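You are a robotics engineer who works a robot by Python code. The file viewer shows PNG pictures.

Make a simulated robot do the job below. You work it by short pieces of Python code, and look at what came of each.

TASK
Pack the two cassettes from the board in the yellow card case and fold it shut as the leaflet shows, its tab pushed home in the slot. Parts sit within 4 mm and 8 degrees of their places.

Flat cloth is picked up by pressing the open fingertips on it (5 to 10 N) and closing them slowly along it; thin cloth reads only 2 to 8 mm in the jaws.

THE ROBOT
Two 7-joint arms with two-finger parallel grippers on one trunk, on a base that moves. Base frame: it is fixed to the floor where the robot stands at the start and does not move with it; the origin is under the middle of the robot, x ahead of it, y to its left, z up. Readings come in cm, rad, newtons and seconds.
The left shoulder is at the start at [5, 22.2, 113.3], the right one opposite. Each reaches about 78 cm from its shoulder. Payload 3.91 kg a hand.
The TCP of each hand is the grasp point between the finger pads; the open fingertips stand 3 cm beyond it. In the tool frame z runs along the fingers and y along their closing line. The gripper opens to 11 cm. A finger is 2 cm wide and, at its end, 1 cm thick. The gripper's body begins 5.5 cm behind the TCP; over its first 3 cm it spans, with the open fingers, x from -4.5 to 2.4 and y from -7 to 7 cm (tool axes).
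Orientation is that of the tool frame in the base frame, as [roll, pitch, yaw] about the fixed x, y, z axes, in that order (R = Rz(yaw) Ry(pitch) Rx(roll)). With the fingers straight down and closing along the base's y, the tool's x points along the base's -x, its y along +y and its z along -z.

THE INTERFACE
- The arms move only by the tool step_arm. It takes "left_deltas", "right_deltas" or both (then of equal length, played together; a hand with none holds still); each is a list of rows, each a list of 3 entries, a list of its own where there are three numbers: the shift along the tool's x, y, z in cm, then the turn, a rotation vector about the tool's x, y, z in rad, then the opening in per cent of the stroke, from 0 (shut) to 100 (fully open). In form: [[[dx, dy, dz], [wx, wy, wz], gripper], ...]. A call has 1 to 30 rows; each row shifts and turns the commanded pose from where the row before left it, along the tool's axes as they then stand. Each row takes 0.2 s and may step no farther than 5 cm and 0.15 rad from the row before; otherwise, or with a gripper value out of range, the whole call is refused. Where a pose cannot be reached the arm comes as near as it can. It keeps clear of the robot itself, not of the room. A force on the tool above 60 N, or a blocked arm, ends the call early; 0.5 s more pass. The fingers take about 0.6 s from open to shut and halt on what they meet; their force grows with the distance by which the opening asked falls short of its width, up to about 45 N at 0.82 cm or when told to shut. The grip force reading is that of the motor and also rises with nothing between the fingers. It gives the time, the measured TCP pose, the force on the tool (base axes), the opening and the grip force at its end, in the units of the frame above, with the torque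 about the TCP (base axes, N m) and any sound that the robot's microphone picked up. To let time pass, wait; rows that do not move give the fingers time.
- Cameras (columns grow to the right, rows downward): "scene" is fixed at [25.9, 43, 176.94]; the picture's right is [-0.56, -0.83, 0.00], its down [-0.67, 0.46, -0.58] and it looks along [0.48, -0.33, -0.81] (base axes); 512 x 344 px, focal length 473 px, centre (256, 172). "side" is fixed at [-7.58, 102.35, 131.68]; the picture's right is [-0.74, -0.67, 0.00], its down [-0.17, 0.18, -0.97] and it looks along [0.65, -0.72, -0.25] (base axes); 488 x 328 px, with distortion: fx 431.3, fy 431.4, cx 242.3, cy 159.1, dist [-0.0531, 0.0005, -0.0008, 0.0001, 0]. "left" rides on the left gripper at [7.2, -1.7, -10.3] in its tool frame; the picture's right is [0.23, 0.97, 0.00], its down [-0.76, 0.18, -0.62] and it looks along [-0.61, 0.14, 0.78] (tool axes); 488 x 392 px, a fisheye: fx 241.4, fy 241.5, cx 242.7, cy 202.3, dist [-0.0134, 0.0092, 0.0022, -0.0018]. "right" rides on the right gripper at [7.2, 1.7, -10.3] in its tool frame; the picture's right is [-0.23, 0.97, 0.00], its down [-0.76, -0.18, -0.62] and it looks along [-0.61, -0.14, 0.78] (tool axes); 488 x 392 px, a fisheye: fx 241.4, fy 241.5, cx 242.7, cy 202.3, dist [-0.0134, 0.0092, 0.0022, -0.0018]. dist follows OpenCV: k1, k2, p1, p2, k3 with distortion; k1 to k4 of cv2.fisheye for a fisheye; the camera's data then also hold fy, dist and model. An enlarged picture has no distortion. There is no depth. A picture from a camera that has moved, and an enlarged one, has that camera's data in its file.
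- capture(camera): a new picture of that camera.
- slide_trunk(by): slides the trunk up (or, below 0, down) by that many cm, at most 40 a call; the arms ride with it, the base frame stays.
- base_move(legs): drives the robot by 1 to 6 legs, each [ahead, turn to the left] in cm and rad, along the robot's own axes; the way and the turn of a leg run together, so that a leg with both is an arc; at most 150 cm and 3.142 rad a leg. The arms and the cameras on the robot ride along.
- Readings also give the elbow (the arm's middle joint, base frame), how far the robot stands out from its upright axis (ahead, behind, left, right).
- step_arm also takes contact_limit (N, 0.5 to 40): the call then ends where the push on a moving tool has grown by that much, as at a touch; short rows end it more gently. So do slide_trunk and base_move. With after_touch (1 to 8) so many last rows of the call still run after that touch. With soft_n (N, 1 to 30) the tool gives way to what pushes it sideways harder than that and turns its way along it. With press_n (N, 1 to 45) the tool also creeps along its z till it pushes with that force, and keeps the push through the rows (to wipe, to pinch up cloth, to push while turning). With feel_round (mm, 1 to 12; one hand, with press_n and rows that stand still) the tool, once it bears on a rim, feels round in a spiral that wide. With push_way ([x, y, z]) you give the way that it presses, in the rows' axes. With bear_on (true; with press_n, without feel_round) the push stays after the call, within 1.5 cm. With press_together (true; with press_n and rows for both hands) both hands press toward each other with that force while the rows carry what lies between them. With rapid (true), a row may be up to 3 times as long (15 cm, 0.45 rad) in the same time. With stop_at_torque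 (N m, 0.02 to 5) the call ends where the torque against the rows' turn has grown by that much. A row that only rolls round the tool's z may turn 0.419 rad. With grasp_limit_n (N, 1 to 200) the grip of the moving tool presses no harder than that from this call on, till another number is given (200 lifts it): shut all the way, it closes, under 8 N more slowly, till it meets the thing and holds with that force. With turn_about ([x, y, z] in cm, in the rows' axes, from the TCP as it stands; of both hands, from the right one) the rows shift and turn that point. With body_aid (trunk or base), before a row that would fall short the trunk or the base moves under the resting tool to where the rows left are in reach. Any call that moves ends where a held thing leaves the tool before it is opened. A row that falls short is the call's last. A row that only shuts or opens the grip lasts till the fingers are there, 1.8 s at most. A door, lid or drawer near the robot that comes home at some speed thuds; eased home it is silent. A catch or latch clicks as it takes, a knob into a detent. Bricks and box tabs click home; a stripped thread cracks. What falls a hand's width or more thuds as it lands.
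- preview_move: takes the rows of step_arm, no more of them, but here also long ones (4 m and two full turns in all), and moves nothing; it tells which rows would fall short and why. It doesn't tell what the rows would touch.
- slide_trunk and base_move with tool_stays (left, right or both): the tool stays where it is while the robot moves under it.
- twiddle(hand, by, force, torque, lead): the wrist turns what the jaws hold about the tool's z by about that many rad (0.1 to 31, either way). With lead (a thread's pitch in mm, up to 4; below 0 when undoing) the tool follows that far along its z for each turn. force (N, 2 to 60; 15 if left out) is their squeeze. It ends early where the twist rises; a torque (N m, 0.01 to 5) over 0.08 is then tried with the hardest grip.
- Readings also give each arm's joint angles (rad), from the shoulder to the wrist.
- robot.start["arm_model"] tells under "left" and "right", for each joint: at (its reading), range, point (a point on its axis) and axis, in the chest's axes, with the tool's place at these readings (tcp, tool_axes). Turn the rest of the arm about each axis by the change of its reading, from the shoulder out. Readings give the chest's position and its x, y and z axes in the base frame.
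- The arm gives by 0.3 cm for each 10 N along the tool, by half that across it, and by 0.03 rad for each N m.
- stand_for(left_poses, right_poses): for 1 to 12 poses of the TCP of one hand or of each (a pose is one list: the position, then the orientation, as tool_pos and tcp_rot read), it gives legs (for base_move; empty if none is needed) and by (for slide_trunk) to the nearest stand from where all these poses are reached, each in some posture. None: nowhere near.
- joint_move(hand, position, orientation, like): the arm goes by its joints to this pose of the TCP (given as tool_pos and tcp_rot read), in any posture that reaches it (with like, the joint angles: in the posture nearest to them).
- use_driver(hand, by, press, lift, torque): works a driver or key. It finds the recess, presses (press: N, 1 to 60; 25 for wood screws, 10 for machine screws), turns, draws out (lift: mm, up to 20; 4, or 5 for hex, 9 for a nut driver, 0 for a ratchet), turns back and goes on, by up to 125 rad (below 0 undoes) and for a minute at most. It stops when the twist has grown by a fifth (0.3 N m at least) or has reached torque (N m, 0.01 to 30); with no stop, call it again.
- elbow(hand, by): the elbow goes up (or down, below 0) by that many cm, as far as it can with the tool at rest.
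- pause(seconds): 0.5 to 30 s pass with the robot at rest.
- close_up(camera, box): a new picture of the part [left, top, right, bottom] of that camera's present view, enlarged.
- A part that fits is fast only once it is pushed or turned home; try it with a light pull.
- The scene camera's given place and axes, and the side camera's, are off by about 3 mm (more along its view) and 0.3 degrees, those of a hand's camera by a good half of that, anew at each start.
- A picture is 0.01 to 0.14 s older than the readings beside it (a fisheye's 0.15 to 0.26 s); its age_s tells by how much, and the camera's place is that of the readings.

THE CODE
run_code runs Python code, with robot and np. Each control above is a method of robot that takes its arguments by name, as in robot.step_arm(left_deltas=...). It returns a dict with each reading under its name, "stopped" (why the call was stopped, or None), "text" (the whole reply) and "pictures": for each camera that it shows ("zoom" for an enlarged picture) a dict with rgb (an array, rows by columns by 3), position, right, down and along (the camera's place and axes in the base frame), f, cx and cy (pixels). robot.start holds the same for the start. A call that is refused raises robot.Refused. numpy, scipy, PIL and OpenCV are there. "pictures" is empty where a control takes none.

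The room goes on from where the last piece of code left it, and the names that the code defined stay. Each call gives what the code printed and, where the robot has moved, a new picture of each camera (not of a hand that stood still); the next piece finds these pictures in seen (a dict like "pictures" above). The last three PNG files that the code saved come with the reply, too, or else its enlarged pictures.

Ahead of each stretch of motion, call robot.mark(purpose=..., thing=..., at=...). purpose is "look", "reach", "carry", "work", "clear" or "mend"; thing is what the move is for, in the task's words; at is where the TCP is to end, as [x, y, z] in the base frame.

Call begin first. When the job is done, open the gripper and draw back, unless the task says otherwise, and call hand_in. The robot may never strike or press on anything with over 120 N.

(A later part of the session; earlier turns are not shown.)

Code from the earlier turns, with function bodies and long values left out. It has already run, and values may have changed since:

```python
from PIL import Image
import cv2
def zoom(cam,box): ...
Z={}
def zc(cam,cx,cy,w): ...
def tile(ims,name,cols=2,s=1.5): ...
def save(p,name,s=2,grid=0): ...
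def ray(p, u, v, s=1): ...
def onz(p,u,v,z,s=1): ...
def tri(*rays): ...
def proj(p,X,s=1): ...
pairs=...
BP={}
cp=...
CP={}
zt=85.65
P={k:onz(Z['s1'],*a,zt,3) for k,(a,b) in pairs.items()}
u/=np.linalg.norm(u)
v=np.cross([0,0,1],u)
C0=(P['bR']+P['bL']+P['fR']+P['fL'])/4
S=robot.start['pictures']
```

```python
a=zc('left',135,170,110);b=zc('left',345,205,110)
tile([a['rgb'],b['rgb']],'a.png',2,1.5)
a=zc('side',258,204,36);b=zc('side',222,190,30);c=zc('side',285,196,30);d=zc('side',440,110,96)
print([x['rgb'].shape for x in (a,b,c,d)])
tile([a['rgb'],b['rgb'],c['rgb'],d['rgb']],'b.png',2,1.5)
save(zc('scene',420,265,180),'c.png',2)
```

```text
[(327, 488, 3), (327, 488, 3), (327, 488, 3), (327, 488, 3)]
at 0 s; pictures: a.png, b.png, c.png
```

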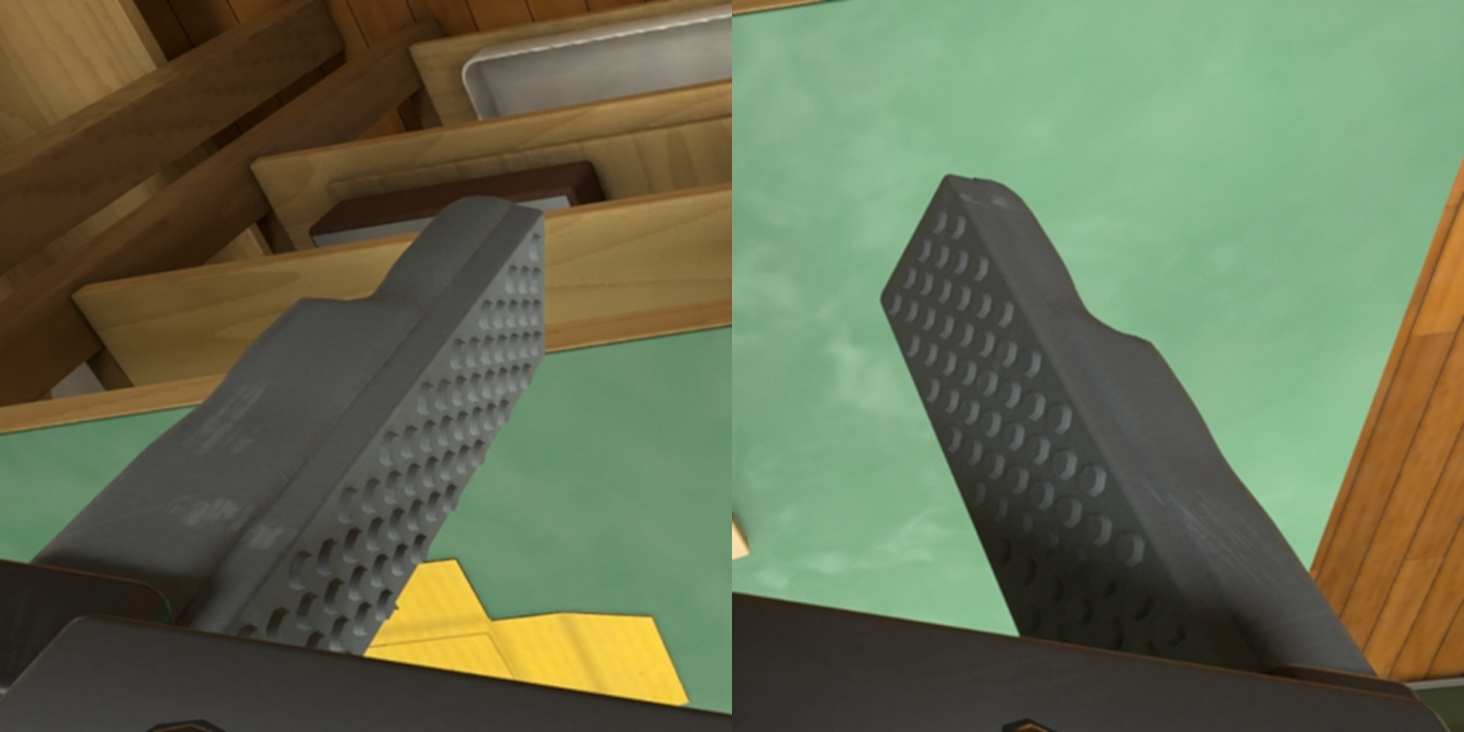

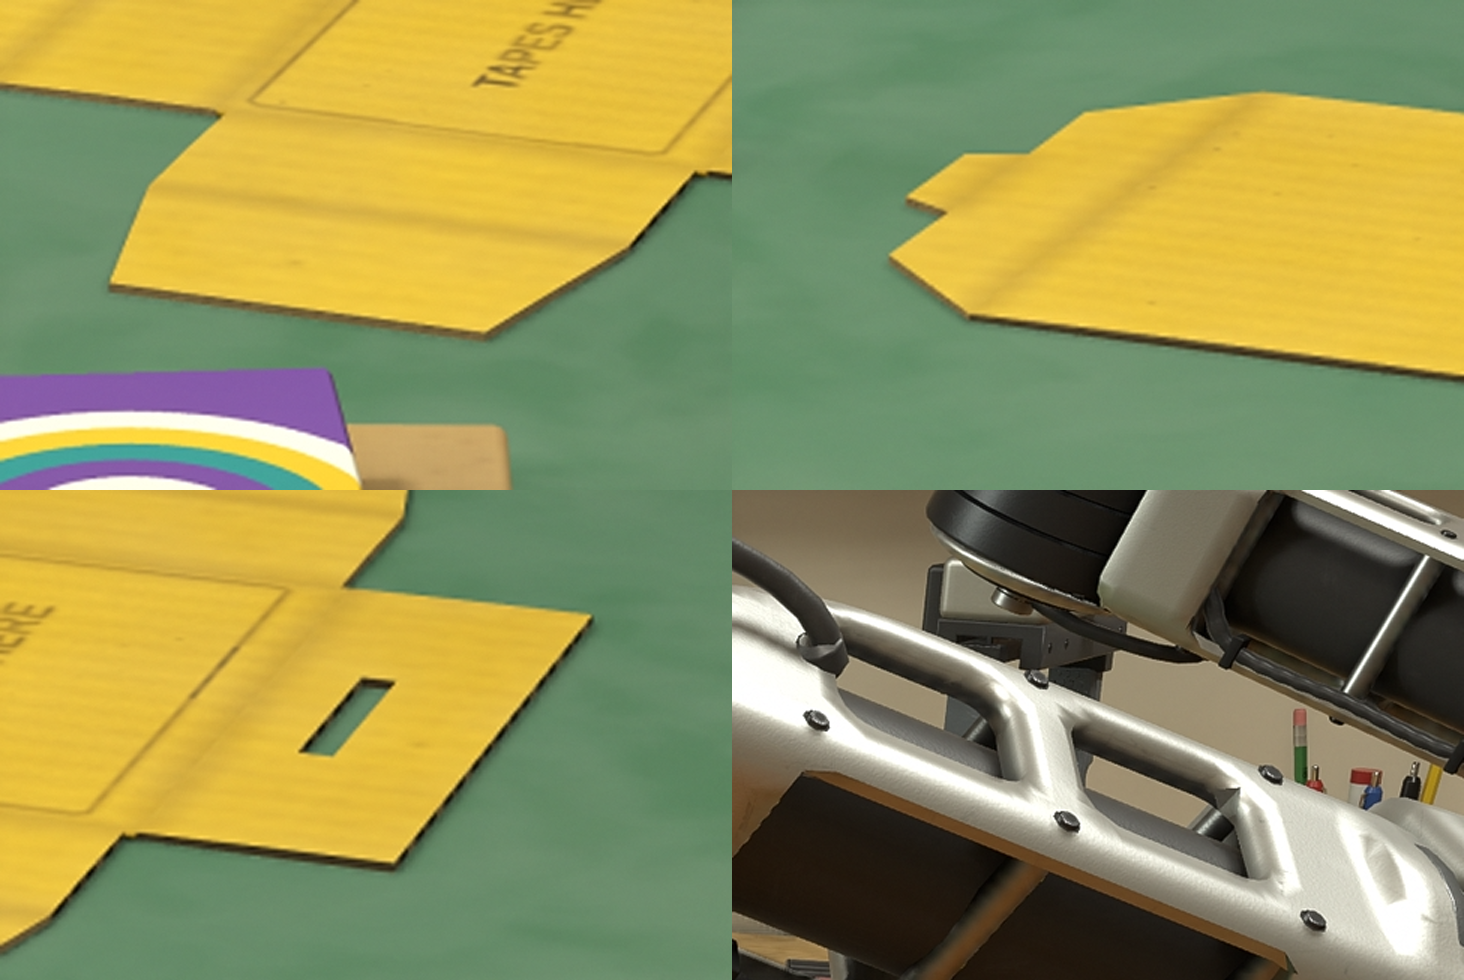

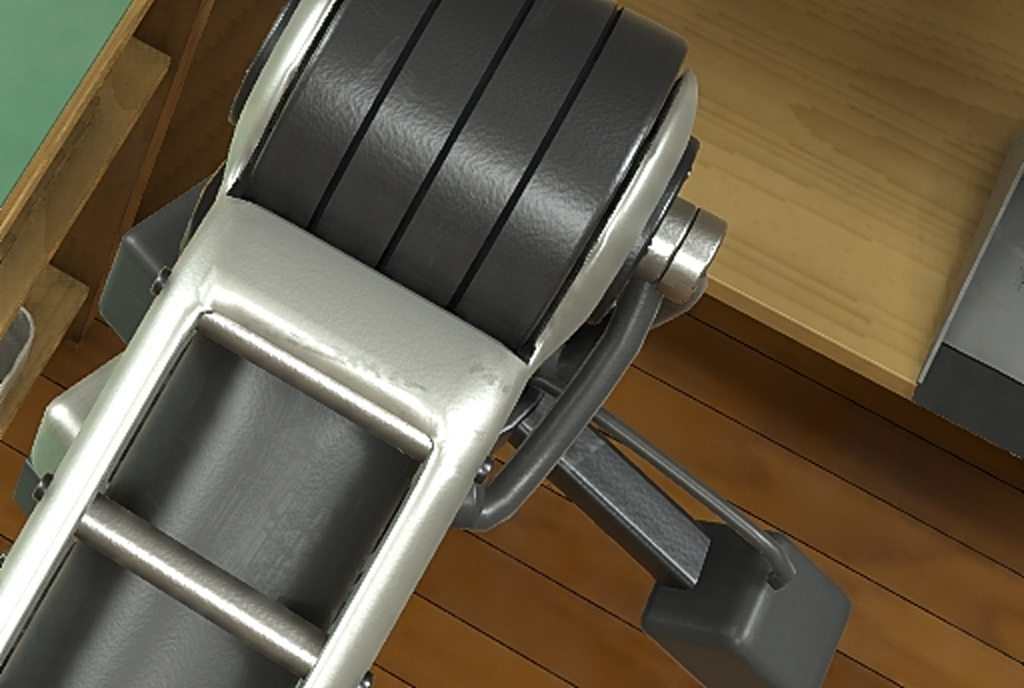

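```python
from scipy.spatial.transform import Rotation as Rot
st=robot.start
def pose(r,h): return np.array(r[h+'_tool_pos'],float),Rot.from_euler('xyz',r[h+'_tcp_rot']).as_matrix()
pl,Rl=pose(st,'left')
a=zc('left',135,170,110);b=zc('left',345,205,110)
def intool(p,u_,v_,s,ax,val,P=pl,R=Rl):
    o,d=ray(p,u_,v_,s);o=R.T@(o-P);d=R.T@d
    return o+d*(val-o[ax])/d[ax]
for q in [(544,210),(545,352),(365,655),(222,632)]: print('A pad',intool(a,*q,1.5,1,-5.5))
for q in [(948-732,176),(881-732,300),(1017-732,635),(1225-732,655)]: print('B pad',intool(b,*q,1.5,1,5.5))
for q in [(544,210),(515,205),(480,196),(450,205),(372,297),(302,298),(200,405),(35,558)]: print('A side',intool(a,*q,1.5,0,1.0))
for q in [(948,176),(975,178),(1005,185),(1030,210),(1085,312),(1150,342),(1230,465),(1370,668)]: print('B side',intool(b,q[0]-732,q[1],1.5,0,1.0))
print('wheel',onz(S['left'],236,9,5),onz(S['right'],305,3,5))
print('bench', tri(ray(S['scene'],375,57),ray(S['side'],299,153)))
for z in (88,90):
  print([onz(S['right'],*q,z) for q in [(145,0),(255,130),(322,222)]],[onz(S['scene'],*q,z) for q in [(200,0),(511,140)]])
tile([zc('left',240,45,110)['rgb'],zc('right',290,45,110)['rgb']],'a.png',2,1.5)
save(S['side'],'b.png',3)
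save(S['left'],'c.png',2.5)
```

```text
A pad [ 0.96 -5.5   2.42]
A pad [-0.89 -5.5   2.44]
A pad [-0.98 -5.5  -2.9 ]
A pad [ 0.97 -5.5  -4.72]
B pad [0.86 5.5  2.58]
B pad [-1.05  5.5   2.59]
B pad [-1.1   5.5  -2.77]
B pad [ 0.93  5.5  -4.53]
A side [ 1.   -5.48  2.34]
A side [ 1.   -5.78  2.31]
A side [ 1.   -6.17  2.35]
A side [ 1.   -6.37  1.98]
A side [ 1.   -6.31 -0.23]
A side [ 1.   -6.82 -0.49]
A side [ 1.   -6.78 -2.37]
A side [ 1.   -6.83 -4.35]
B side [1.   5.34 2.29]
B side [1.   5.72 2.39]
B side [1.   6.1  2.37]
B side [1.   6.24 1.87]
B side [ 1.    6.11 -0.13]
B side [ 1.    6.71 -0.46]
B side [ 1.    6.68 -2.26]
B side [ 1.    6.73 -4.49]
wheel [13.51  9.82  5.  ] [ 22.17 -13.94   5.  ]
bench (array([ 90.71, -40.31,  90.08]), np.float64(0.24804767346144518))
[array([ 26.01, -55.39,  88.  ]), array([ 47.81, -46.34,  88.  ]), array([ 67.94, -37.55,  88.  ])] [array([142.42, -15.42,  88.  ]), array([ 51.17, -49.2 ,  88.  ])]
[array([ 26.6 , -54.74,  90.  ]), array([ 47.02, -46.27,  90.  ]), array([ 65.88, -38.03,  90.  ])] [array([139.8 , -14.11,  90.  ]), array([ 50.6 , -47.13,  90.  ])]
at 0 s; pictures: a.png, b.png, c.png
```

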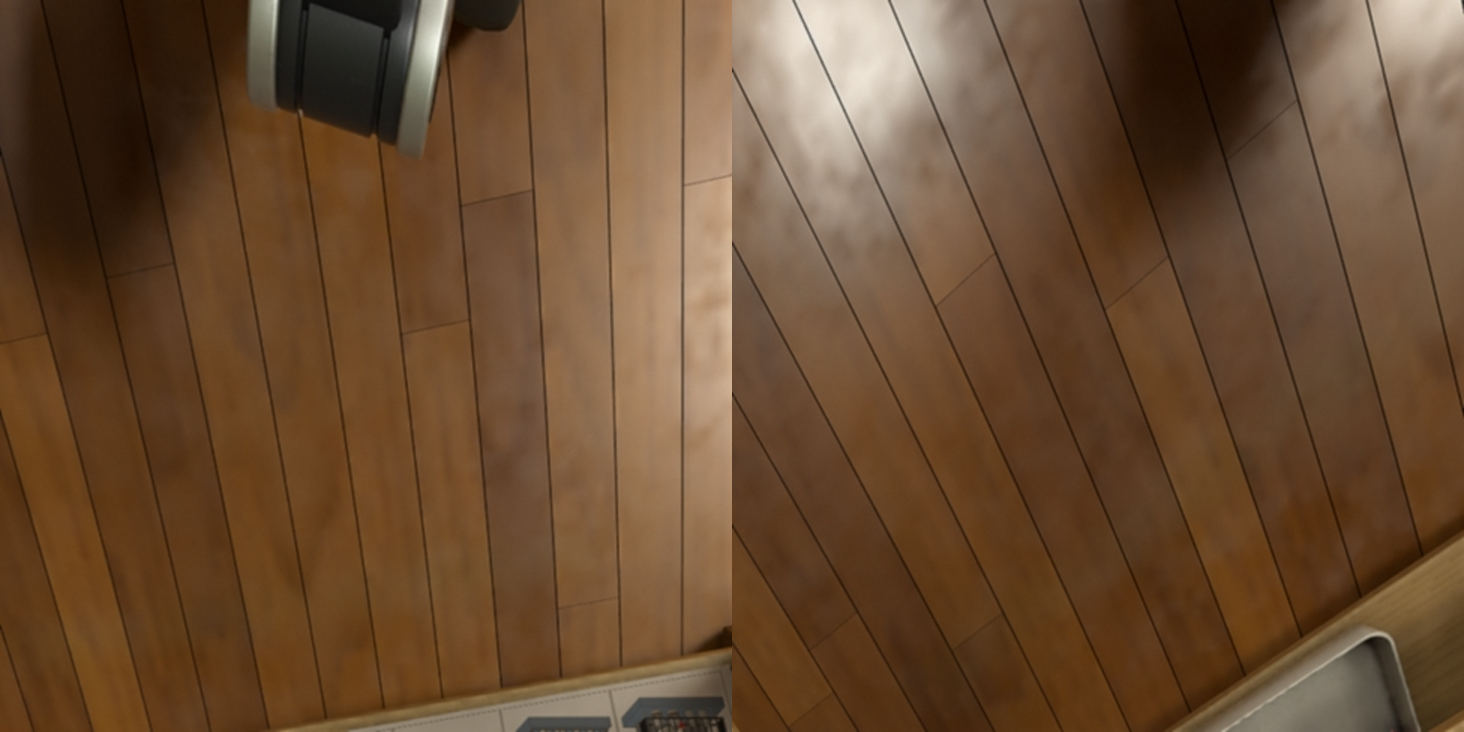

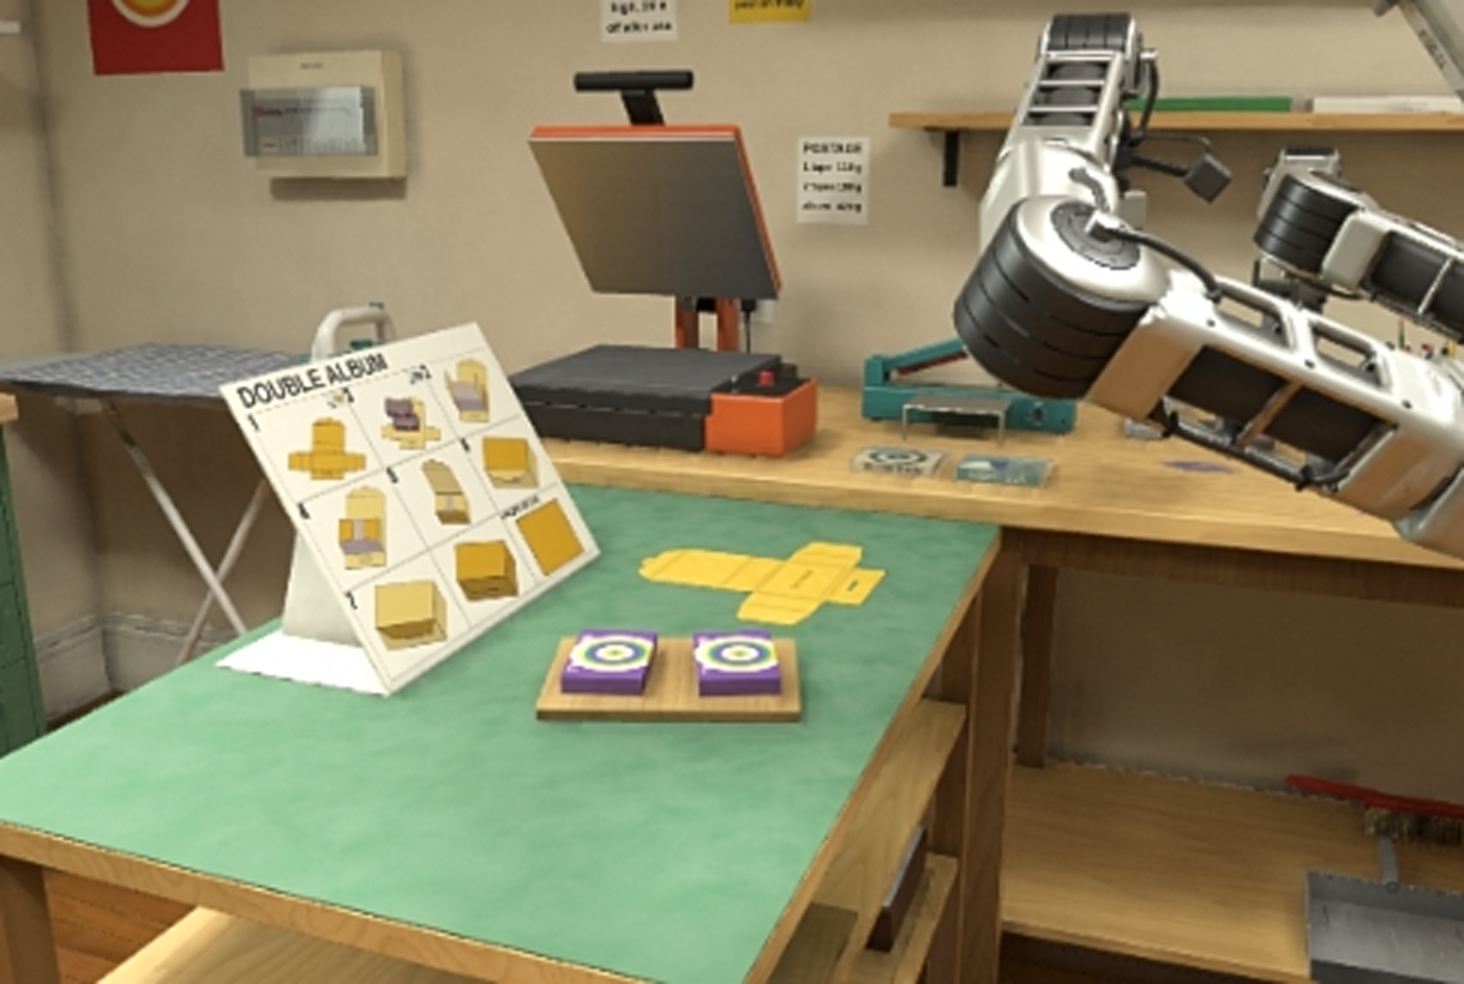

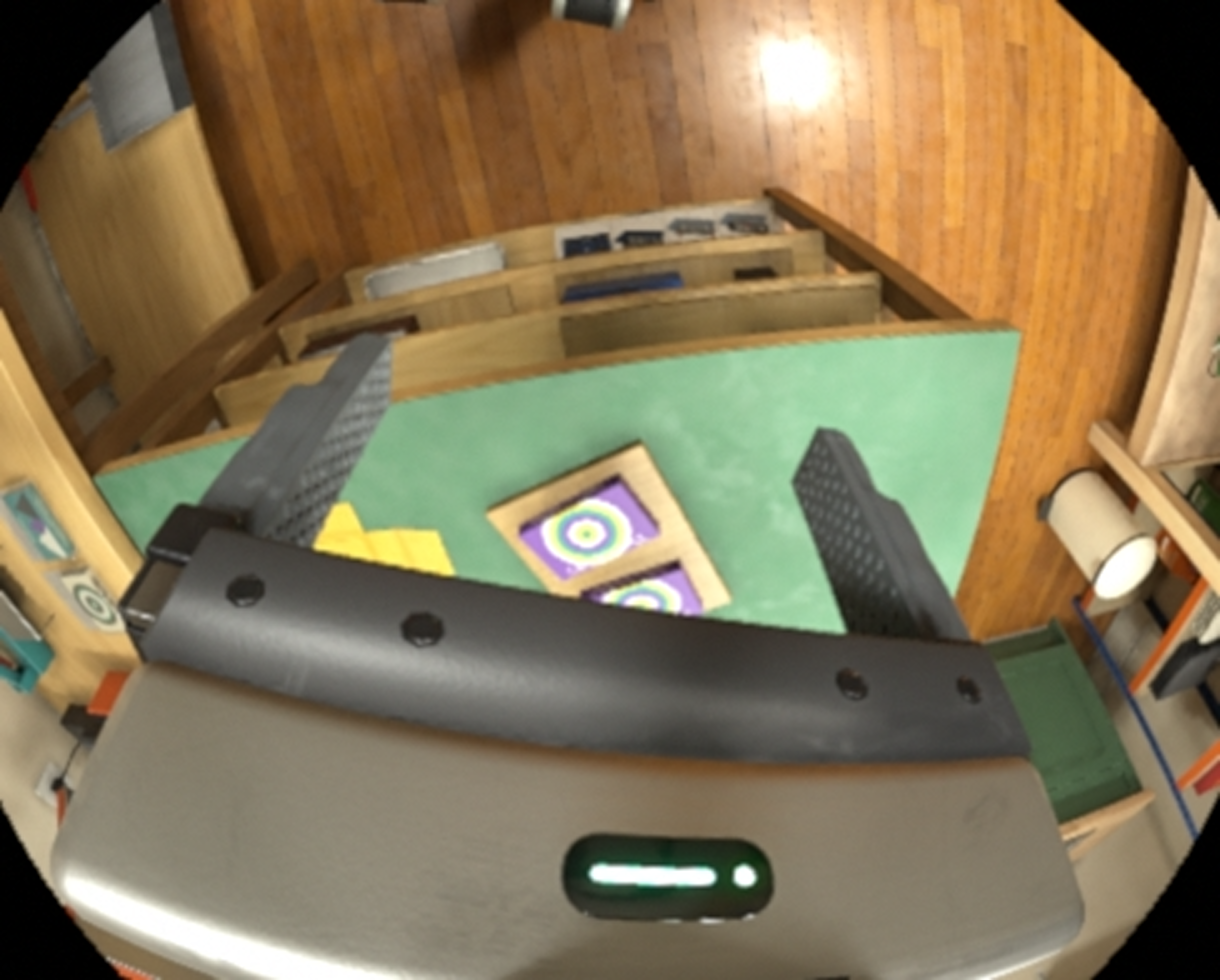

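```python
from scipy.optimize import least_squares
AM=robot.start['arm_model']
def fk(h,q):
    m=AM[h];R=np.eye(3);t=np.zeros(3);pts=[]
    for i in range(7):
        p=np.array(m['point'][i]);a=np.array(m['axis'][i]);a=a/np.linalg.norm(a)
        pts.append(R@p+t)
        Ri=Rot.from_rotvec(a*(q[i]-m['at'][i])).as_matrix()
        t=t+R@(p-Ri@p);R=R@Ri
    return R@np.array(m['tcp'])+t,R@np.array(m['tool_axes']).T,pts
def ik(h,p,R,q0,w=0.05):
    rg=np.array(AM[h]['range']);q0=np.clip(q0,rg[:,0]+.021,rg[:,1]-.021)
    def f(q):
        a,b,_=fk(h,q);return np.r_[a-p,30*Rot.from_matrix(b@R.T).as_rotvec(),w*(q-q0)]
    s=least_squares(f,q0,bounds=(rg[:,0]+.02,rg[:,1]-.02),max_nfev=60)
    return s.x,np.linalg.norm(s.fun[:6])
def Rz(d): return Rot.from_euler('z',d,degrees=True).as_matrix()
def Rx(d): return Rot.from_euler('x',d,degrees=True).as_matrix()
def Ry(d): return Rot.from_euler('y',d,degrees=True).as_matrix()
D0=np.diag([-1.,1,-1])
TIP=2.5
def ori(yaw,left=0,back=0):
    # in case frame: lean the top of the tool to the left (+v) / back toward the robot (-u)
    return Ry(-back)@Rx(-left)@Rz(yaw)@D0
ZT=85.4
tests={'left':[('B',(-2.5,28.6,1.5),ori(114)),('A',(7.8,32.3,1.5),ori(106)),('place',(0,0,0.5),ori(90)),('wing',(0,14.5,0),ori(90)),('wall',(0,6,2),ori(90,45)),('top',(0,2,3.6),ori(90,50)),('strad',(0,4,1),ori(90,60))],
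'right':[('wing',(0,-14.5,0),ori(-90)),('wall',(0,-6,2),ori(-90,-45)),('lid',(10,-6.7,0),ori(-90)),('lidup',(7,-6.7,6),ori(-90)),('behind',(10,-2,3),ori(-90,-55)),('front',(-8.7,0,0),ori(-180)),('tab',(-4,0,2),ori(-180,0,50)),('far',(19,-2.5,0),ori(-180))]}
for su,sv,sz in [(-45,3,0),(-45,3,8)]:
    print(su,sv,sz)
    for h in tests:
        q=np.array(AM[h]['at'])
        for n,p,R in tests[h]:
            tcp=np.array(p)-TIP*R[:,2]+[-su,-sv,ZT-113.28-sz]
            q,e=ik(h,tcp,R,q);print('  ',h,n,round(e,2),q,'elbow',fk(h,q)[2][3]+[su,sv,113.28+sz-ZT])
RB=Rz(21.5);OB=np.array([C0[0],C0[1],ZT])
def P6(p,R):
    R=RB@R;return list(OB+RB@np.array(p,float)-TIP*R[:,2])+list(Rot.from_matrix(R).as_euler('xyz'))
print(robot.stand_for(left_poses=[P6(p,R) for n,p,R in tests['left']],right_poses=[P6(p,R) for n,p,R in tests['right'][:-1]])['text'])
print(robot.stand_for(left_poses=[P6(p,R) for n,p,R in tests['left']],right_poses=[P6(p,R) for n,p,R in tests['right']])['text'])
```

```text
-45 3 0
   left B 0.0 [ 1.5   1.   -1.64  1.87 -1.65  1.46 -0.28] elbow [-22.39  49.25  26.44]
   left A 0.0 [ 1.5   0.8  -1.62  1.33 -1.6   1.46 -0.76] elbow [-17.87  45.15  26.16]
   left place 0.0 [ 1.47  0.12 -1.64  1.38 -1.65  1.48 -0.3 ] elbow [-10.37  26.8   24.83]
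   left wing 0.0 [ 1.48  0.57 -1.65  1.69 -1.67  1.45 -0.44] elbow [-13.95  39.51  25.22]
   left wall 0.0 [ 1.14  0.72 -1.35  1.7  -1.36  0.94 -0.81] elbow [-18.33  43.47  18.53]
   left top 0.0 [ 1.14  0.65 -1.33  1.69 -1.35  0.88 -0.78] elbow [-17.22  41.64  17.81]
   left strad 0.0 [ 0.93  0.7  -1.2   1.62 -1.17  0.83 -1.11] elbow [-20.38  42.94  14.06]
   right wing 14.3 [ 2.06 -0.38  2.55  2.03  1.75  0.87  2.98] elbow [-14.46  -9.19  39.57]
   right wall 11.77 [ 1.92 -0.38  2.55  1.99  1.81  1.54  2.98] elbow [-13.06  -9.19  35.82]
   right lid 21.77 [ 1.92 -0.38  2.55  1.73  1.87  0.88  2.98] elbow [-13.09  -9.19  35.92]
   right lidup 22.42 [ 2.11 -0.38  2.55  1.91  1.74  0.95  2.98] elbow [-15.14  -9.19  40.94]
   right behind 18.02 [ 1.81 -0.38  2.55  1.75  1.95  1.62  2.98] elbow [-12.38  -9.19  32.99]
   right front 30.84 [ 2.95  0.97  2.55  2.49  2.41 -0.14  2.98] elbow [-35.3  -44.41  43.14]
   right tab 12.76 [2.95 2.55 2.4  2.49 2.74 1.18 0.92] elbow [-43.45 -34.8    2.69]
   right far 40.84 [2.95 2.55 2.53 2.28 2.84 1.17 0.91] elbow [-43.27 -34.98   2.77]
-45 3 8
   left B 0.0 [ 1.3   0.96 -1.65  1.79 -1.79  1.31 -0.29] elbow [-21.99  48.44  30.77]
   left A 0.0 [ 1.33  0.75 -1.6   1.24 -1.68  1.33 -0.79] elbow [-17.58  44.05  30.19]
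   left place 0.0 [ 1.3   0.09 -1.66  1.29 -1.8   1.39 -0.34] elbow [-11.33  25.95  27.67]
   left wing 0.0 [ 1.3   0.53 -1.68  1.59 -1.81  1.34 -0.47] elbow [-14.32  38.54  28.62]
   left wall 0.0 [ 0.96  0.66 -1.32  1.57 -1.42  0.88 -0.96] elbow [-19.45  41.95  22.18]
   left top 0.0 [ 0.95  0.59 -1.3   1.55 -1.4   0.83 -0.95] elbow [-18.65  40.16  21.35]
   left strad 0.0 [ 0.76  0.6  -1.14  1.43 -1.18  0.85 -1.32] elbow [-21.83  40.52  17.84]
   right wing 12.86 [ 1.82 -0.38  2.55  1.87  1.89  0.82  2.98] elbow [-12.43  -9.19  41.25]
   right wall 10.49 [ 1.71 -0.38  2.55  1.83  1.93  1.49  2.98] elbow [-12.    -9.19  38.04]
   right lid 20.04 [ 1.7  -0.38  2.55  1.55  2.    0.78  2.98] elbow [-11.98  -9.19  37.83]
   right lidup 20.72 [ 1.9  -0.38  2.55  1.77  1.86  0.9   2.98] elbow [-12.9   -9.19  43.25]
   right behind 16.85 [ 1.63 -0.38  2.55  1.6   2.06  1.53  2.98] elbow [-11.91  -9.19  35.96]
   right front 31.89 [ 2.82  1.01  2.55  2.49  2.34 -0.04  2.98] elbow [-33.77 -45.03  49.46]
   right tab 11.44 [2.95 2.55 2.34 2.32 2.67 1.07 1.04] elbow [-43.54 -34.73  10.65]
   right far 39.42 [2.95 2.55 2.51 2.15 2.84 1.06 0.96] elbow [-43.3  -34.95  10.75]
legs: [[0.0, -0.464], [33.54, 0.0], [0.0, 0.988]]
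by: -10.0
legs: None
by: None
at 0 s; pictures: scene, side
```

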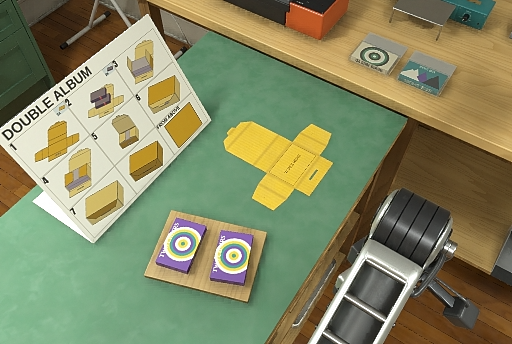

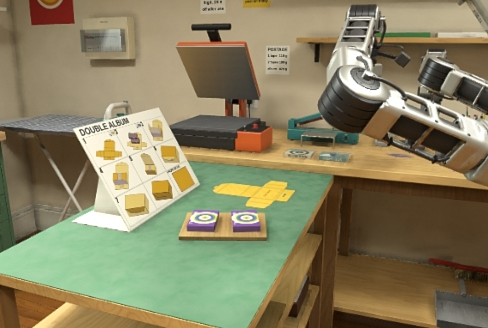

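```python
qm=np.array([1.48,0.57,-1.65,1.69,-1.67,1.45,-0.44])
for su,sv,sz in [(-45,3,0),(-44,0,0)]:
    h='right';q=qm
    for n,p,R in tests[h]:
        tcp=np.array(p)-TIP*R[:,2]+[-su,-sv,ZT-113.28-sz]
        q,e=ik(h,tcp,R,q);print('  ',h,n,round(e,2),q,'elbow',fk(h,q)[2][3]+[su,sv,113.28+sz-ZT])
q0=np.array(AM['right']['at'])
for tgt,R in [((42,-22,-8),ori(-90)),((42,-25,-5),ori(-120))]:
    q1,e=ik('right',np.array(tgt,float),R,qm);print(q1,e)
    for s in np.linspace(0,1,9):
        p,RR,pts=fk('right',q0+(q1-q0)*s);print(p,RR[:,2],pts[3])
def row_to(p0,R0,p1,R1,g): return [list(map(float,R0.T@(np.array(p1)-p0))),list(map(float,Rot.from_matrix(R0.T@R1).as_rotvec())),float(g)]
pr,Rr=pose(st,'right')
rows=[row_to(pr,Rr,[42,-35,107],ori(135),30),row_to(np.array([42,-35,107]),ori(135),[42,-22,105],ori(270),30)]
r=robot.preview_move(right_deltas=rows);print(r['text'],r.keys())
```

```text
right wing 0.0 [ 1.48  0.74 -1.66  1.74 -1.67  1.44 -0.55] elbow [-16.71 -37.7   25.52]
   right wall 0.0 [ 1.14  0.87 -1.35  1.71 -1.23  0.97 -0.97] elbow [-21.06 -40.78  19.77]
   right lid 0.0 [ 1.5   0.3  -1.67  1.11 -1.58  1.43 -0.76] elbow [-11.06 -26.03  25.52]
   right lidup 0.0 [ 1.6   0.39 -1.63  1.32 -1.53  1.53 -0.64] elbow [-11.72 -28.65  28.6 ]
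   right behind 0.0 [ 1.11  0.53 -1.16  1.13 -1.1   1.13 -1.27] elbow [-15.75 -32.58  16.79]
   right front 0.0 [ 1.18  0.37 -1.37  1.9  -1.9   1.74  1.47] elbow [-13.55 -28.16  17.4 ]
   right tab 0.0 [ 1.25  0.36 -1.77  2.21 -2.84  1.78  1.83] elbow [-13.02 -27.77  18.47]
   right far 2.51 [ 1.46 -0.21 -1.48  0.14 -1.7   1.43  0.35] elbow [-11.46 -11.13  24.74]
   right wing 0.0 [ 1.48  0.67 -1.66  1.77 -1.67  1.44 -0.46] elbow [-14.56 -39.13  25.37]
   right wall 0.0 [ 1.14  0.82 -1.36  1.76 -1.3   0.93 -0.87] elbow [-19.13 -42.73  19.27]
   right lid 0.0 [ 1.49  0.24 -1.66  1.12 -1.59  1.44 -0.69] elbow [ -9.74 -27.41  25.35]
   right lidup 0.0 [ 1.59  0.33 -1.62  1.33 -1.54  1.54 -0.57] elbow [-10.18 -29.88  28.45]
   right behind 0.0 [ 1.1   0.49 -1.16  1.2  -1.16  1.08 -1.19] elbow [-14.58 -34.74  16.21]
   right front 0.0 [ 1.19  0.27 -1.39  1.86 -1.91  1.74  1.53] elbow [-11.8  -28.4   17.32]
   right tab 0.0 [ 1.27  0.23 -1.79  2.15 -2.79  1.82  1.89] elbow [-11.04 -27.13  18.73]
   right far 2.45 [ 1.45 -0.26 -1.49  0.14 -1.7   1.43  0.4 ] elbow [-10.92 -12.68  24.74]
[ 1.77  0.89 -1.46  1.84 -1.37  1.79 -0.59] 6.419913657370131e-05
[ 42.6  -46.94  -3.95] [ 0.  0. -1.] [ 32.58 -20.14  11.16]
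[ 27.71 -54.75   5.62] [-0.34 -0.24 -0.91] [ 32.59 -23.84  11.22]
[ 14.02 -52.1   16.49] [-0.68 -0.19 -0.71] [ 32.24 -27.25  11.05]
[  6.59 -41.    25.24] [-0.85  0.09 -0.52] [ 31.65 -30.38  10.61]
[  7.82 -26.6   28.89] [-0.77  0.45 -0.45] [ 30.86 -33.31   9.87]
[ 16.34 -14.86  25.99] [-0.51  0.68 -0.54] [ 29.87 -36.11   8.84]
[27.93 -9.99 17.17] [-0.21  0.65 -0.73] [ 28.6  -38.84   7.51]
[ 37.64 -13.     4.82] [-0.02  0.39 -0.92] [ 26.93 -41.54   5.94]
[ 42. -22.  -8.] [ 0. -0. -1.] [ 24.77 -44.15   4.23]
[ 1.85  0.95 -1.46  1.79 -1.33  1.86 -0.15] 8.168267899676961e-05
[ 42.6  -46.94  -3.95] [ 0.  0. -1.] [ 32.58 -20.14  11.16]
[ 27.71 -54.81   5.75] [-0.33 -0.23 -0.92] [ 32.47 -24.04  11.47]
[ 13.84 -52.32  16.47] [-0.66 -0.18 -0.73] [ 31.97 -27.64  11.53]
[  6.13 -41.5   25.09] [-0.83  0.1  -0.55] [ 31.19 -30.95  11.29]
[  7.16 -27.52  28.91] [-0.75  0.45 -0.49] [ 30.19 -34.04  10.73]
[ 15.69 -16.3   26.62] [-0.48  0.67 -0.56] [ 28.98 -36.97   9.84]
[ 27.49 -12.02  18.69] [-0.18  0.65 -0.74] [ 27.49 -39.81   8.61]
[ 37.48 -15.59   7.22] [ 0.01  0.39 -0.92] [ 25.62 -42.56   7.1 ]
[ 42. -25.  -5.] [ 0.  0. -1.] [ 23.25 -45.19   5.37]
right hand would fall short: row 2 (row 2: the arm would meet the robot's body; short by 6.7 cm and 1.187 rad; another posture of the arm reaches the last pose; with body_aid the robot looks for a place from which the rows are in reach) dict_keys(['stopped', 'text', 'right hand would fall short', 'pictures'])
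at 0 s; pictures: scene, side
```

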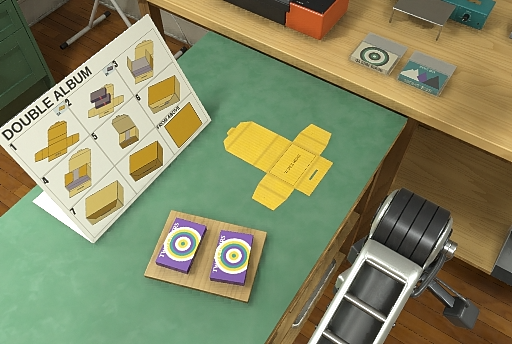

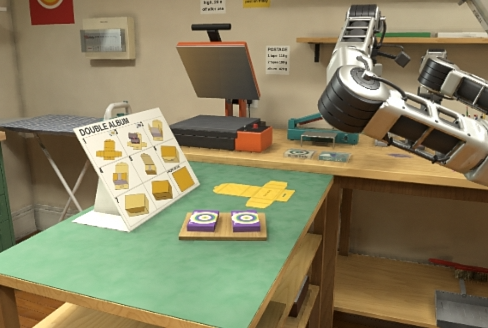

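```python
tg=np.array([44,-22,105.5]);q1,e=ik('right',tg-[0,0,113.28],ori(-90),qm)
robot.mark(purpose='reach',thing='yellow card case',at=list(map(float,tg)))
try:
    r=robot.joint_move(hand='right',position=list(map(float,tg)),orientation=list(map(float,Rot.from_matrix(ori(-90)).as_euler('xyz'))),like=list(map(float,q1)))
    print(r['text']);last=r
except robot.Refused as ex: print('refused',ex)
```

```text
time: 6.0
left_tool_pos: [35.87, 18.4, 117.78]
left_tcp_rot: [-3.14, -0.001, 3.141]
left_force: [0.2, -0.1, -0.3]
left_moment: [0.0, -0.01, -0.02]
left_finger_gap: 11.0
left_finger_force: 0.1
left_joint angles: [2.033, 0.777, -1.328, 1.822, -1.066, 2.007, -1.941]
left_elbow: [24.96, 41.52, 123.84]
right_tool_pos: [43.97, -22.03, 105.44]
right_tcp_rot: [-3.141, -0.004, 1.569]
right_force: [-0.5, 0.0, 0.6]
right_moment: [-0.01, 0.04, 0.0]
right_finger_gap: 10.99
right_finger_force: 0.0
right_joint angles: [1.749, 0.848, -1.436, 1.751, -1.4, 1.81, -0.639]
right_elbow: [25.68, -43.07, 117.35]
trunk travel left (down, up): [-37.5, 10.7]
robot x, y, heading: [-0.37, 0.11, 0.001]
stands out: [51.0, 29.3, 48.4, 49.8]
chest position: [-0.0, 0.02, 113.26]
chest axes: [[1.0, 0.0, 0.0001], [0.0, 1.0, -0.0001], [-0.0001, 0.0001, 1.0]]
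at 6 s; pictures: scene, right, side
```

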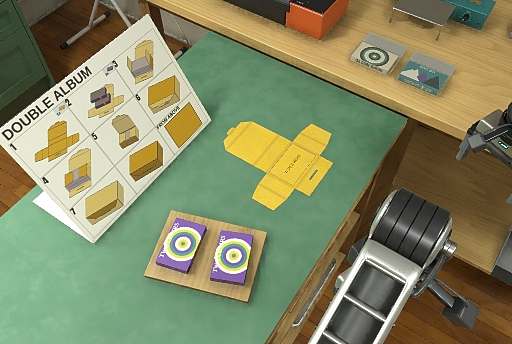

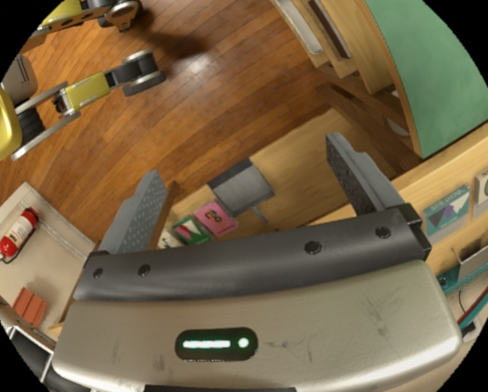

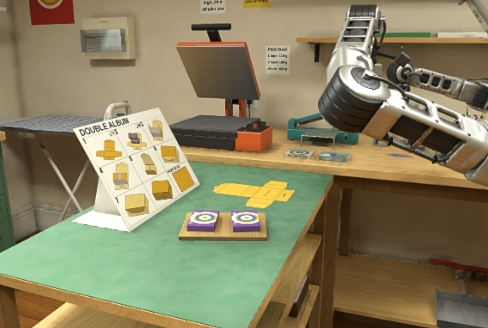

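```python
def drive_end(s,legs):
    x,y,h=s
    for L,a in legs:
        if abs(a)<1e-6: x+=L*np.cos(h);y+=L*np.sin(h)
        else: x+=L/a*(np.sin(h+a)-np.sin(h));y-=L/a*(np.cos(h+a)-np.cos(h))
        h+=a
    return np.array([x,y,h])
goal=C0+u*-44+v*3
s0=last['robot x, y, heading']
mk=lambda p:[[6.0,float(-p[0])],[float(p[1]),0.0],[10.0,float(p[0]+0.375)]]
s=least_squares(lambda p:drive_end(s0,mk(p))[:2]-goal[:2],[0.5,20]);legs=mk(s.x);print(goal,legs)
robot.mark(purpose='reach',thing='cassettes on the board',at=[61,15,118])
r=robot.base_move(legs=legs);print(r['text']);last=r
```

```text
[ 34.33 -15.75  85.65] [[6.0, -0.5928787325691955], [23.48232482303135, 0.0], [10.0, 0.9678787325691955]]
time: 11.9
left_tool_pos: [61.12, 14.37, 117.87]
left_tcp_rot: [-3.139, 0.001, -2.769]
left_force: [-1.3, -0.2, 0.1]
left_moment: [0.04, 0.03, -0.02]
left_finger_gap: 11.0
left_finger_force: 0.1
left_joint angles: [2.032, 0.777, -1.326, 1.822, -1.066, 2.007, -1.939]
left_elbow: [42.35, 32.17, 123.66]
right_tool_pos: [83.41, -20.37, 105.51]
right_tcp_rot: [3.141, 0.0, 1.947]
right_force: [-0.3, -0.1, 0.5]
right_moment: [0.0, -0.02, -0.02]
right_finger_gap: 10.99
right_finger_force: 0.1
right_joint angles: [1.747, 0.848, -1.435, 1.749, -1.403, 1.812, -0.642]
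right_elbow: [73.98, -46.4, 117.36]
trunk travel left (down, up): [-37.5, 10.7]
robot x, y, heading: [34.6, -15.79, 0.37]
stands out: [51.0, 29.3, 48.4, 49.8]
chest position: [34.37, -15.79, 113.26]
chest axes: [[0.9315, 0.3638, 0.0002], [-0.3638, 0.9315, 0.0001], [-0.0001, -0.0002, 1.0]]
at 12 s; pictures: scene, right, left, side
```

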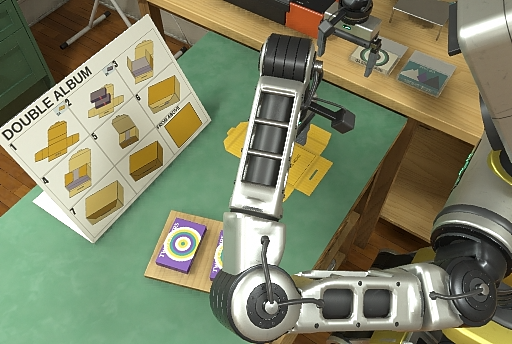

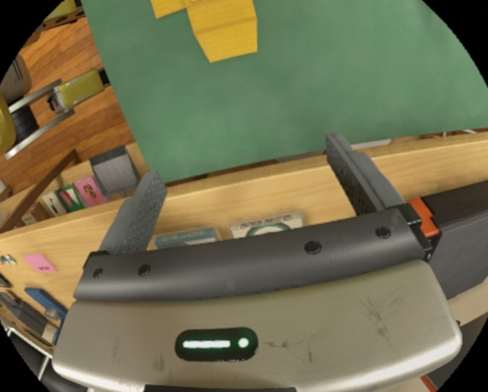

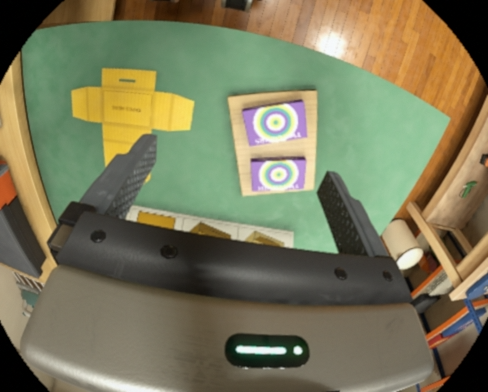

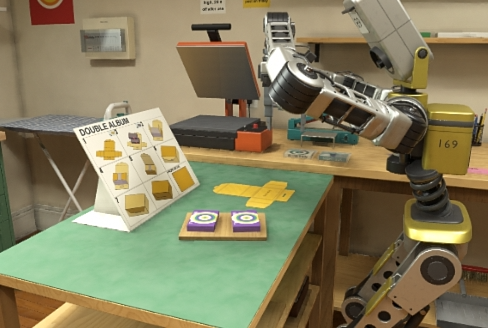

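```python
Z['l1']=zc('left',133,112,140);Z['l2']=zc('left',274,145,125);Z['r1']=zoom('right',[145,0,275,100])
save(Z['l1'],'a.png',2);save(Z['l2'],'b.png',2);save(Z['r1'],'c.png',2)
for k in ['fwL','fwR','dLf','dLb','dRf','dRb','bR','bL']: print(k,proj(Z['l1'],BP[k],2),proj(Z['r1'],BP[k],2))
for k in CP: print(k,proj(Z['l2'],CP[k],2))
```

```text
fwL [[715.04 366.99]] [[ -435.29 -1192.68]]
fwR [[363.58 277.17]] [[108.67 227.05]]
dLf [[927.3  561.84]] [[ -757.33 -3894.19]]
dLb [[913.12 704.68]] [[   15.43 -4561.77]]
dRf [[155.76 378.93]] [[535.89 697.5 ]]
dRb [[209.9  552.91]] [[829.39 615.61]]
bR [[431.03 622.36]] [[791.25 -14.38]]
bL [[724.23 686.44]] [[  558.02 -1757.67]]
A1 [[304.45 866.45]]
A2 [[295.19 658.65]]
A3 [[701.8  635.26]]
A4 [[673.83 846.88]]
B1 [[290.14 544.88]]
B2 [[237.76 271.67]]
B3 [[708.99 170.69]]
B4 [[716.4  463.06]]
bd1 [[234.86 900.16]]
bd2 [[129.89 150.7 ]]
bd4 [[749.02 850.94]]
at 12 s; pictures: a.png, b.png, c.png
```

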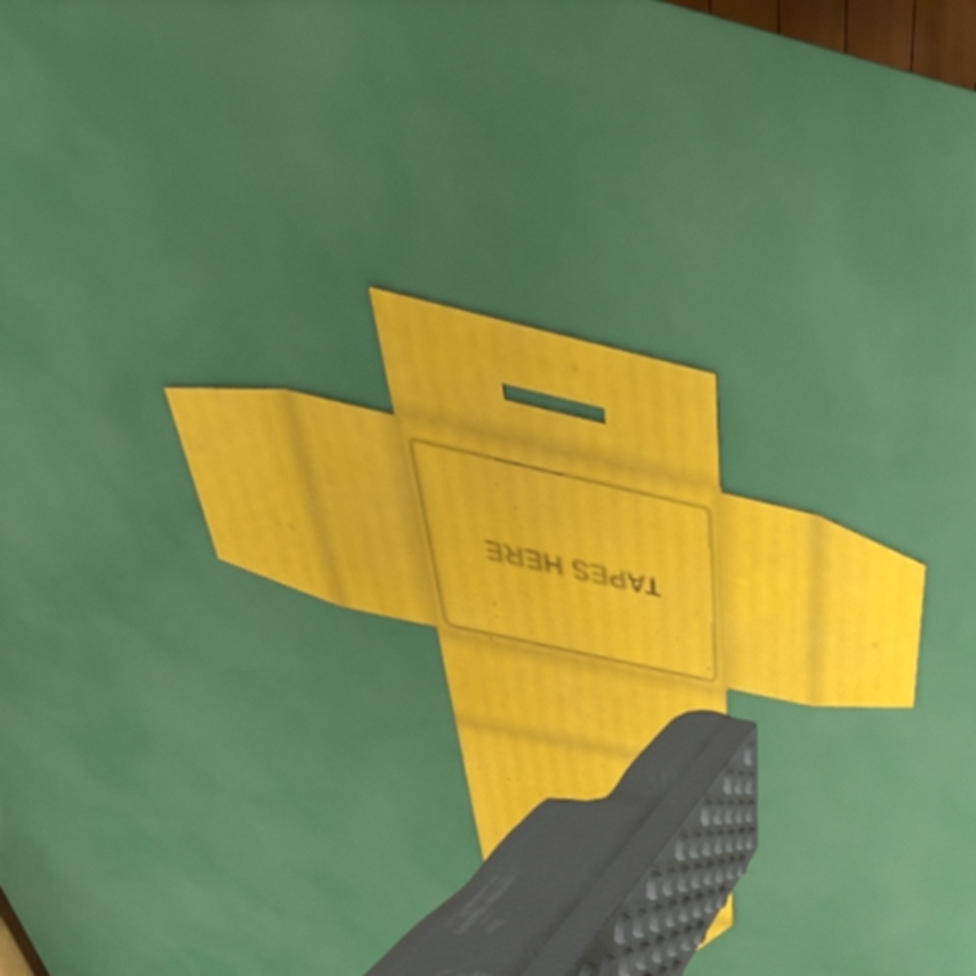

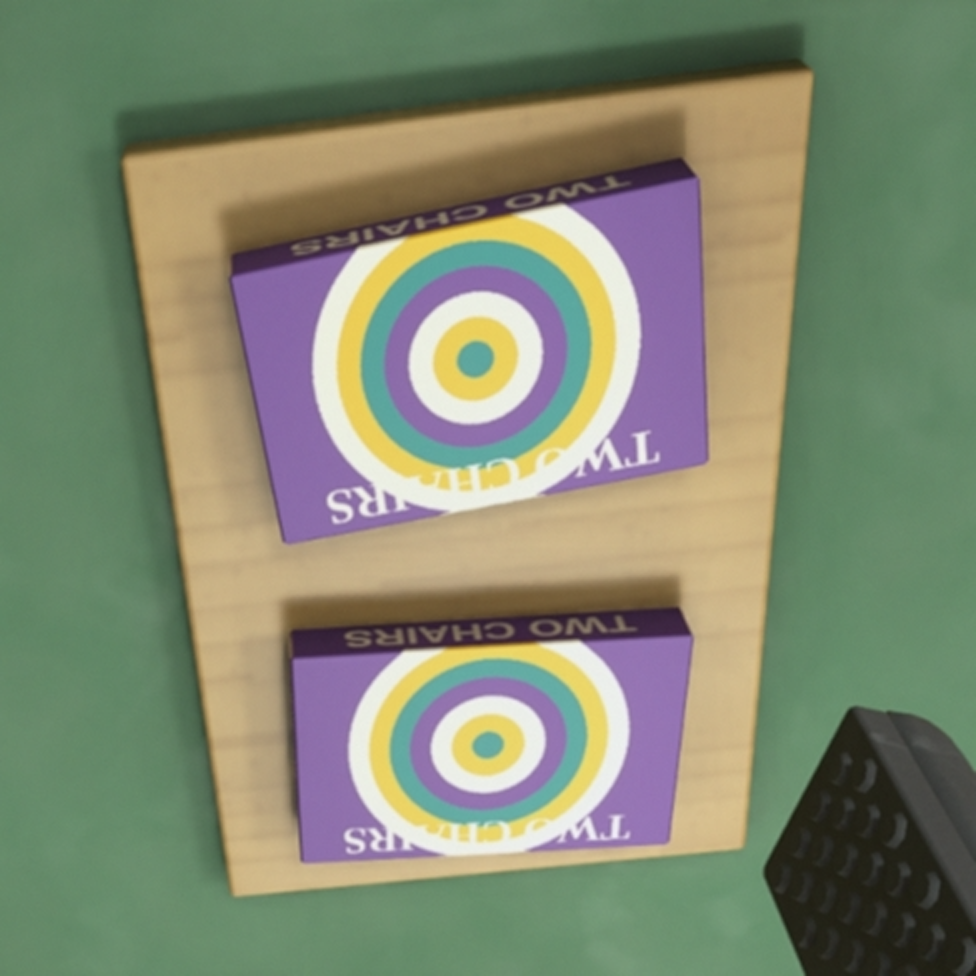

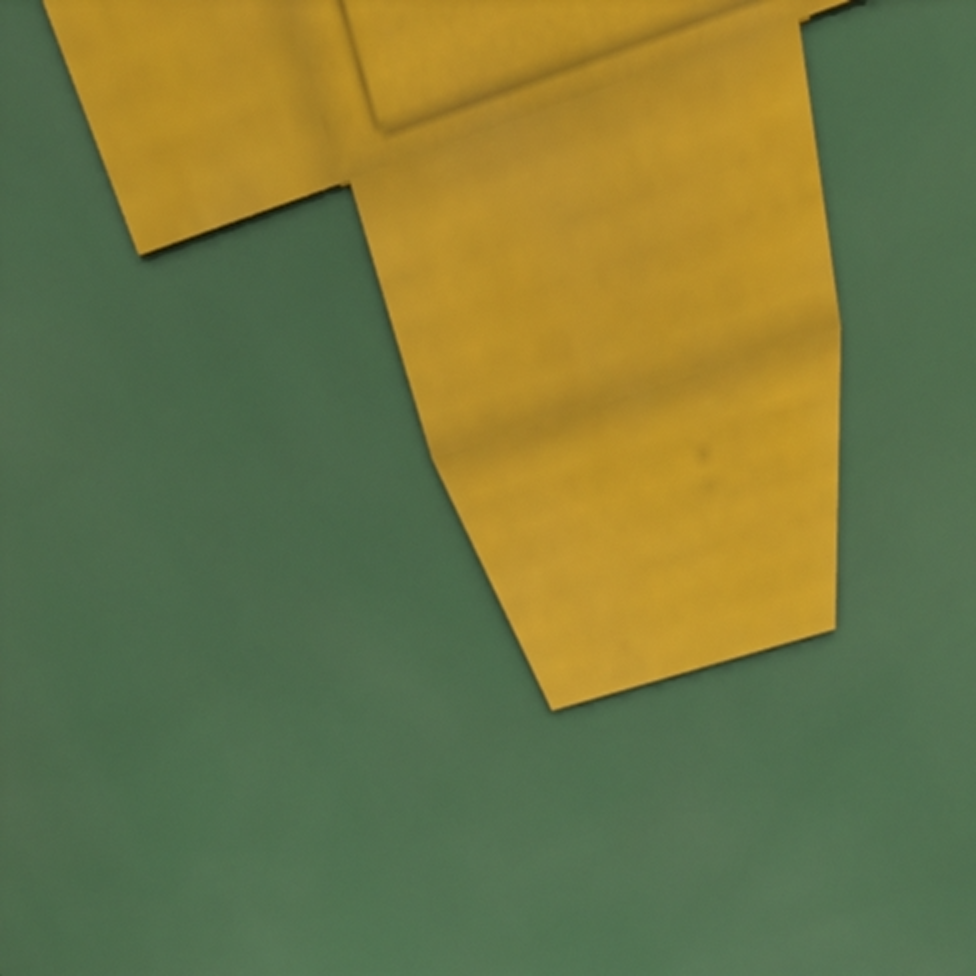

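```python
OBS=[]
def ob(cam,p,name,uv,s): OBS.append((cam,{k:x for k,x in p.items() if k!='rgb'},name,np.array(uv,float)/s))
for k,(a,b) in pairs.items():
    if k[0]!='w': ob('scene',Z['s1'],k,a,3);ob('side',Z['d1'],k,b,3)
for k,(a,b,c) in cp.items():
    if k[:2]=='bd': continue
    ob('scene',Z['s2'],k,a,3);ob('side',Z['d2'],k,b,3)
    if c: ob('left',Z['l'],k,c,2)
for k,c in {'fwL':(576,217),'fwR':(221,353),'dLf':(834,204),'dLb':(806,309),'lidL':(537,564)}.items(): ob('right',Z['r'],k,c,2)
for k,c in {'fwL':(716,374),'fwR':(369,287),'dLf':(926,566),'dLb':(913,707),'dRf':(164,388),'dRb':(218,558),'bR':(439,626),'bL':(727,689),'fR':(394,414),'fL':(721,491)}.items(): ob('left',Z['l1'],k,c,2)
for k,c in {'A1':(301,863),'A2':(292,659),'A3':(693,635),'A4':(668,843),'B1':(284,544),'B2':(230,276),'B3':(699,177),'B4':(708,462)}.items(): ob('left',Z['l2'],k,c,2)
for k,c in {'fwR':(139,255),'dRf':(552,711),'dRb':(836,629),'bR':(800,22),'fR':(351,183)}.items(): ob('right',Z['r1'],k,c,2)
CAMS=['scene','side','left','right']
def fixp(p,c):
    M=np.stack([p['right'],p['down'],p['along']],1);q=dict(p)
    q['position']=p['position']+M@c[:3];M=M@Rot.from_rotvec(c[3:]).as_matrix()
    q['right'],q['down'],q['along']=M.T;return q
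def bundle():
    global CAL,PT
    names=sorted({o[2] for o in OBS});init={**BP,**CP}
    x0=np.r_[np.zeros(24),85.6,88.2,np.concatenate([init[n][:2] for n in names])]
    def pts(x): return {n:np.r_[x[26+2*i:28+2*i],x[25] if n[0] in 'AB' else x[24]] for i,n in enumerate(names)}
    def f(x):
        Pn=pts(x);res=[]
        for cam,p,n,uv in OBS:
            i=CAMS.index(cam);d=np.linalg.norm(Pn[n]-p['position'])
            res+=list((proj(fixp(p,x[6*i:6*i+6]),Pn[n])[0]-uv)/p['f']/np.hypot(0.04/d,0.001 if i>1 else 0.0002))
        for i in range(4):
            k=1 if i<2 else .55
            res+=list(x[6*i:6*i+6]/(k*np.array([.25,.25,.4,.004,.004,.004])))
        return np.array(res)
    s=least_squares(f,x0);CAL={c:s.x[6*i:6*i+6] for i,c in enumerate(CAMS)};PT=pts(s.x)
    print('rms',np.sqrt((s.fun**2).mean()),s.x[24:26])
    for c in CAL: print(c,CAL[c][:3],np.degrees(CAL[c][3:]))
bundle()
def report():
    uu=(PT['lidR']-PT['fwR']+PT['lidL']-PT['fwL']);vv=PT['dLf']+PT['dLb']-PT['dRf']-PT['dRb']
    c=np.mean([PT[k] for k in ['bR','bL','fR','fL','dLf','dLb','dRf','dRb']],0)
    print(c,np.degrees(np.arctan2(uu[1],uu[0])),np.degrees(np.arctan2(vv[1],vv[0]))-90,np.linalg.norm(vv)/2)
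    for n in 'AB':
        Q=np.array([PT[n+str(i)] for i in (1,2,3,4)])
        l=(Q[3]-Q[0]+Q[2]-Q[1])/2; w=(Q[0]-Q[1]+Q[3]-Q[2])/2
        print(n,Q.mean(0),np.linalg.norm(l),np.linalg.norm(w),np.degrees(np.arctan2(l[1],l[0]))-90,np.degrees(np.arctan2(w[1],w[0])))
    return c
c=report()
```

```text
rms 0.4343419063221057 [85.18 87.88]
scene [ 0.08 -0.02  0.47] [-0.04 -0.11 -0.11]
side [-0.03  0.1   0.51] [-0.13 -0.    0.1 ]
left [-0.05 -0.07 -0.08] [-0.   -0.    0.07]
right [ 0.08  0.08 -0.21] [ 0.02  0.15 -0.12]
[76.66 -2.45 85.18] 21.68875720552871 21.700631402700083 27.05503161758357
A [71.94 30.43 87.88] 10.819653816748485 6.912343821539984 38.258332158427635 38.16949282745254
B [63.69 23.19 87.88] 10.792758249141913 6.914997451551141 46.20661714924691 46.23555779701118
at 12 s; pictures: none, as the robot has not moved
```

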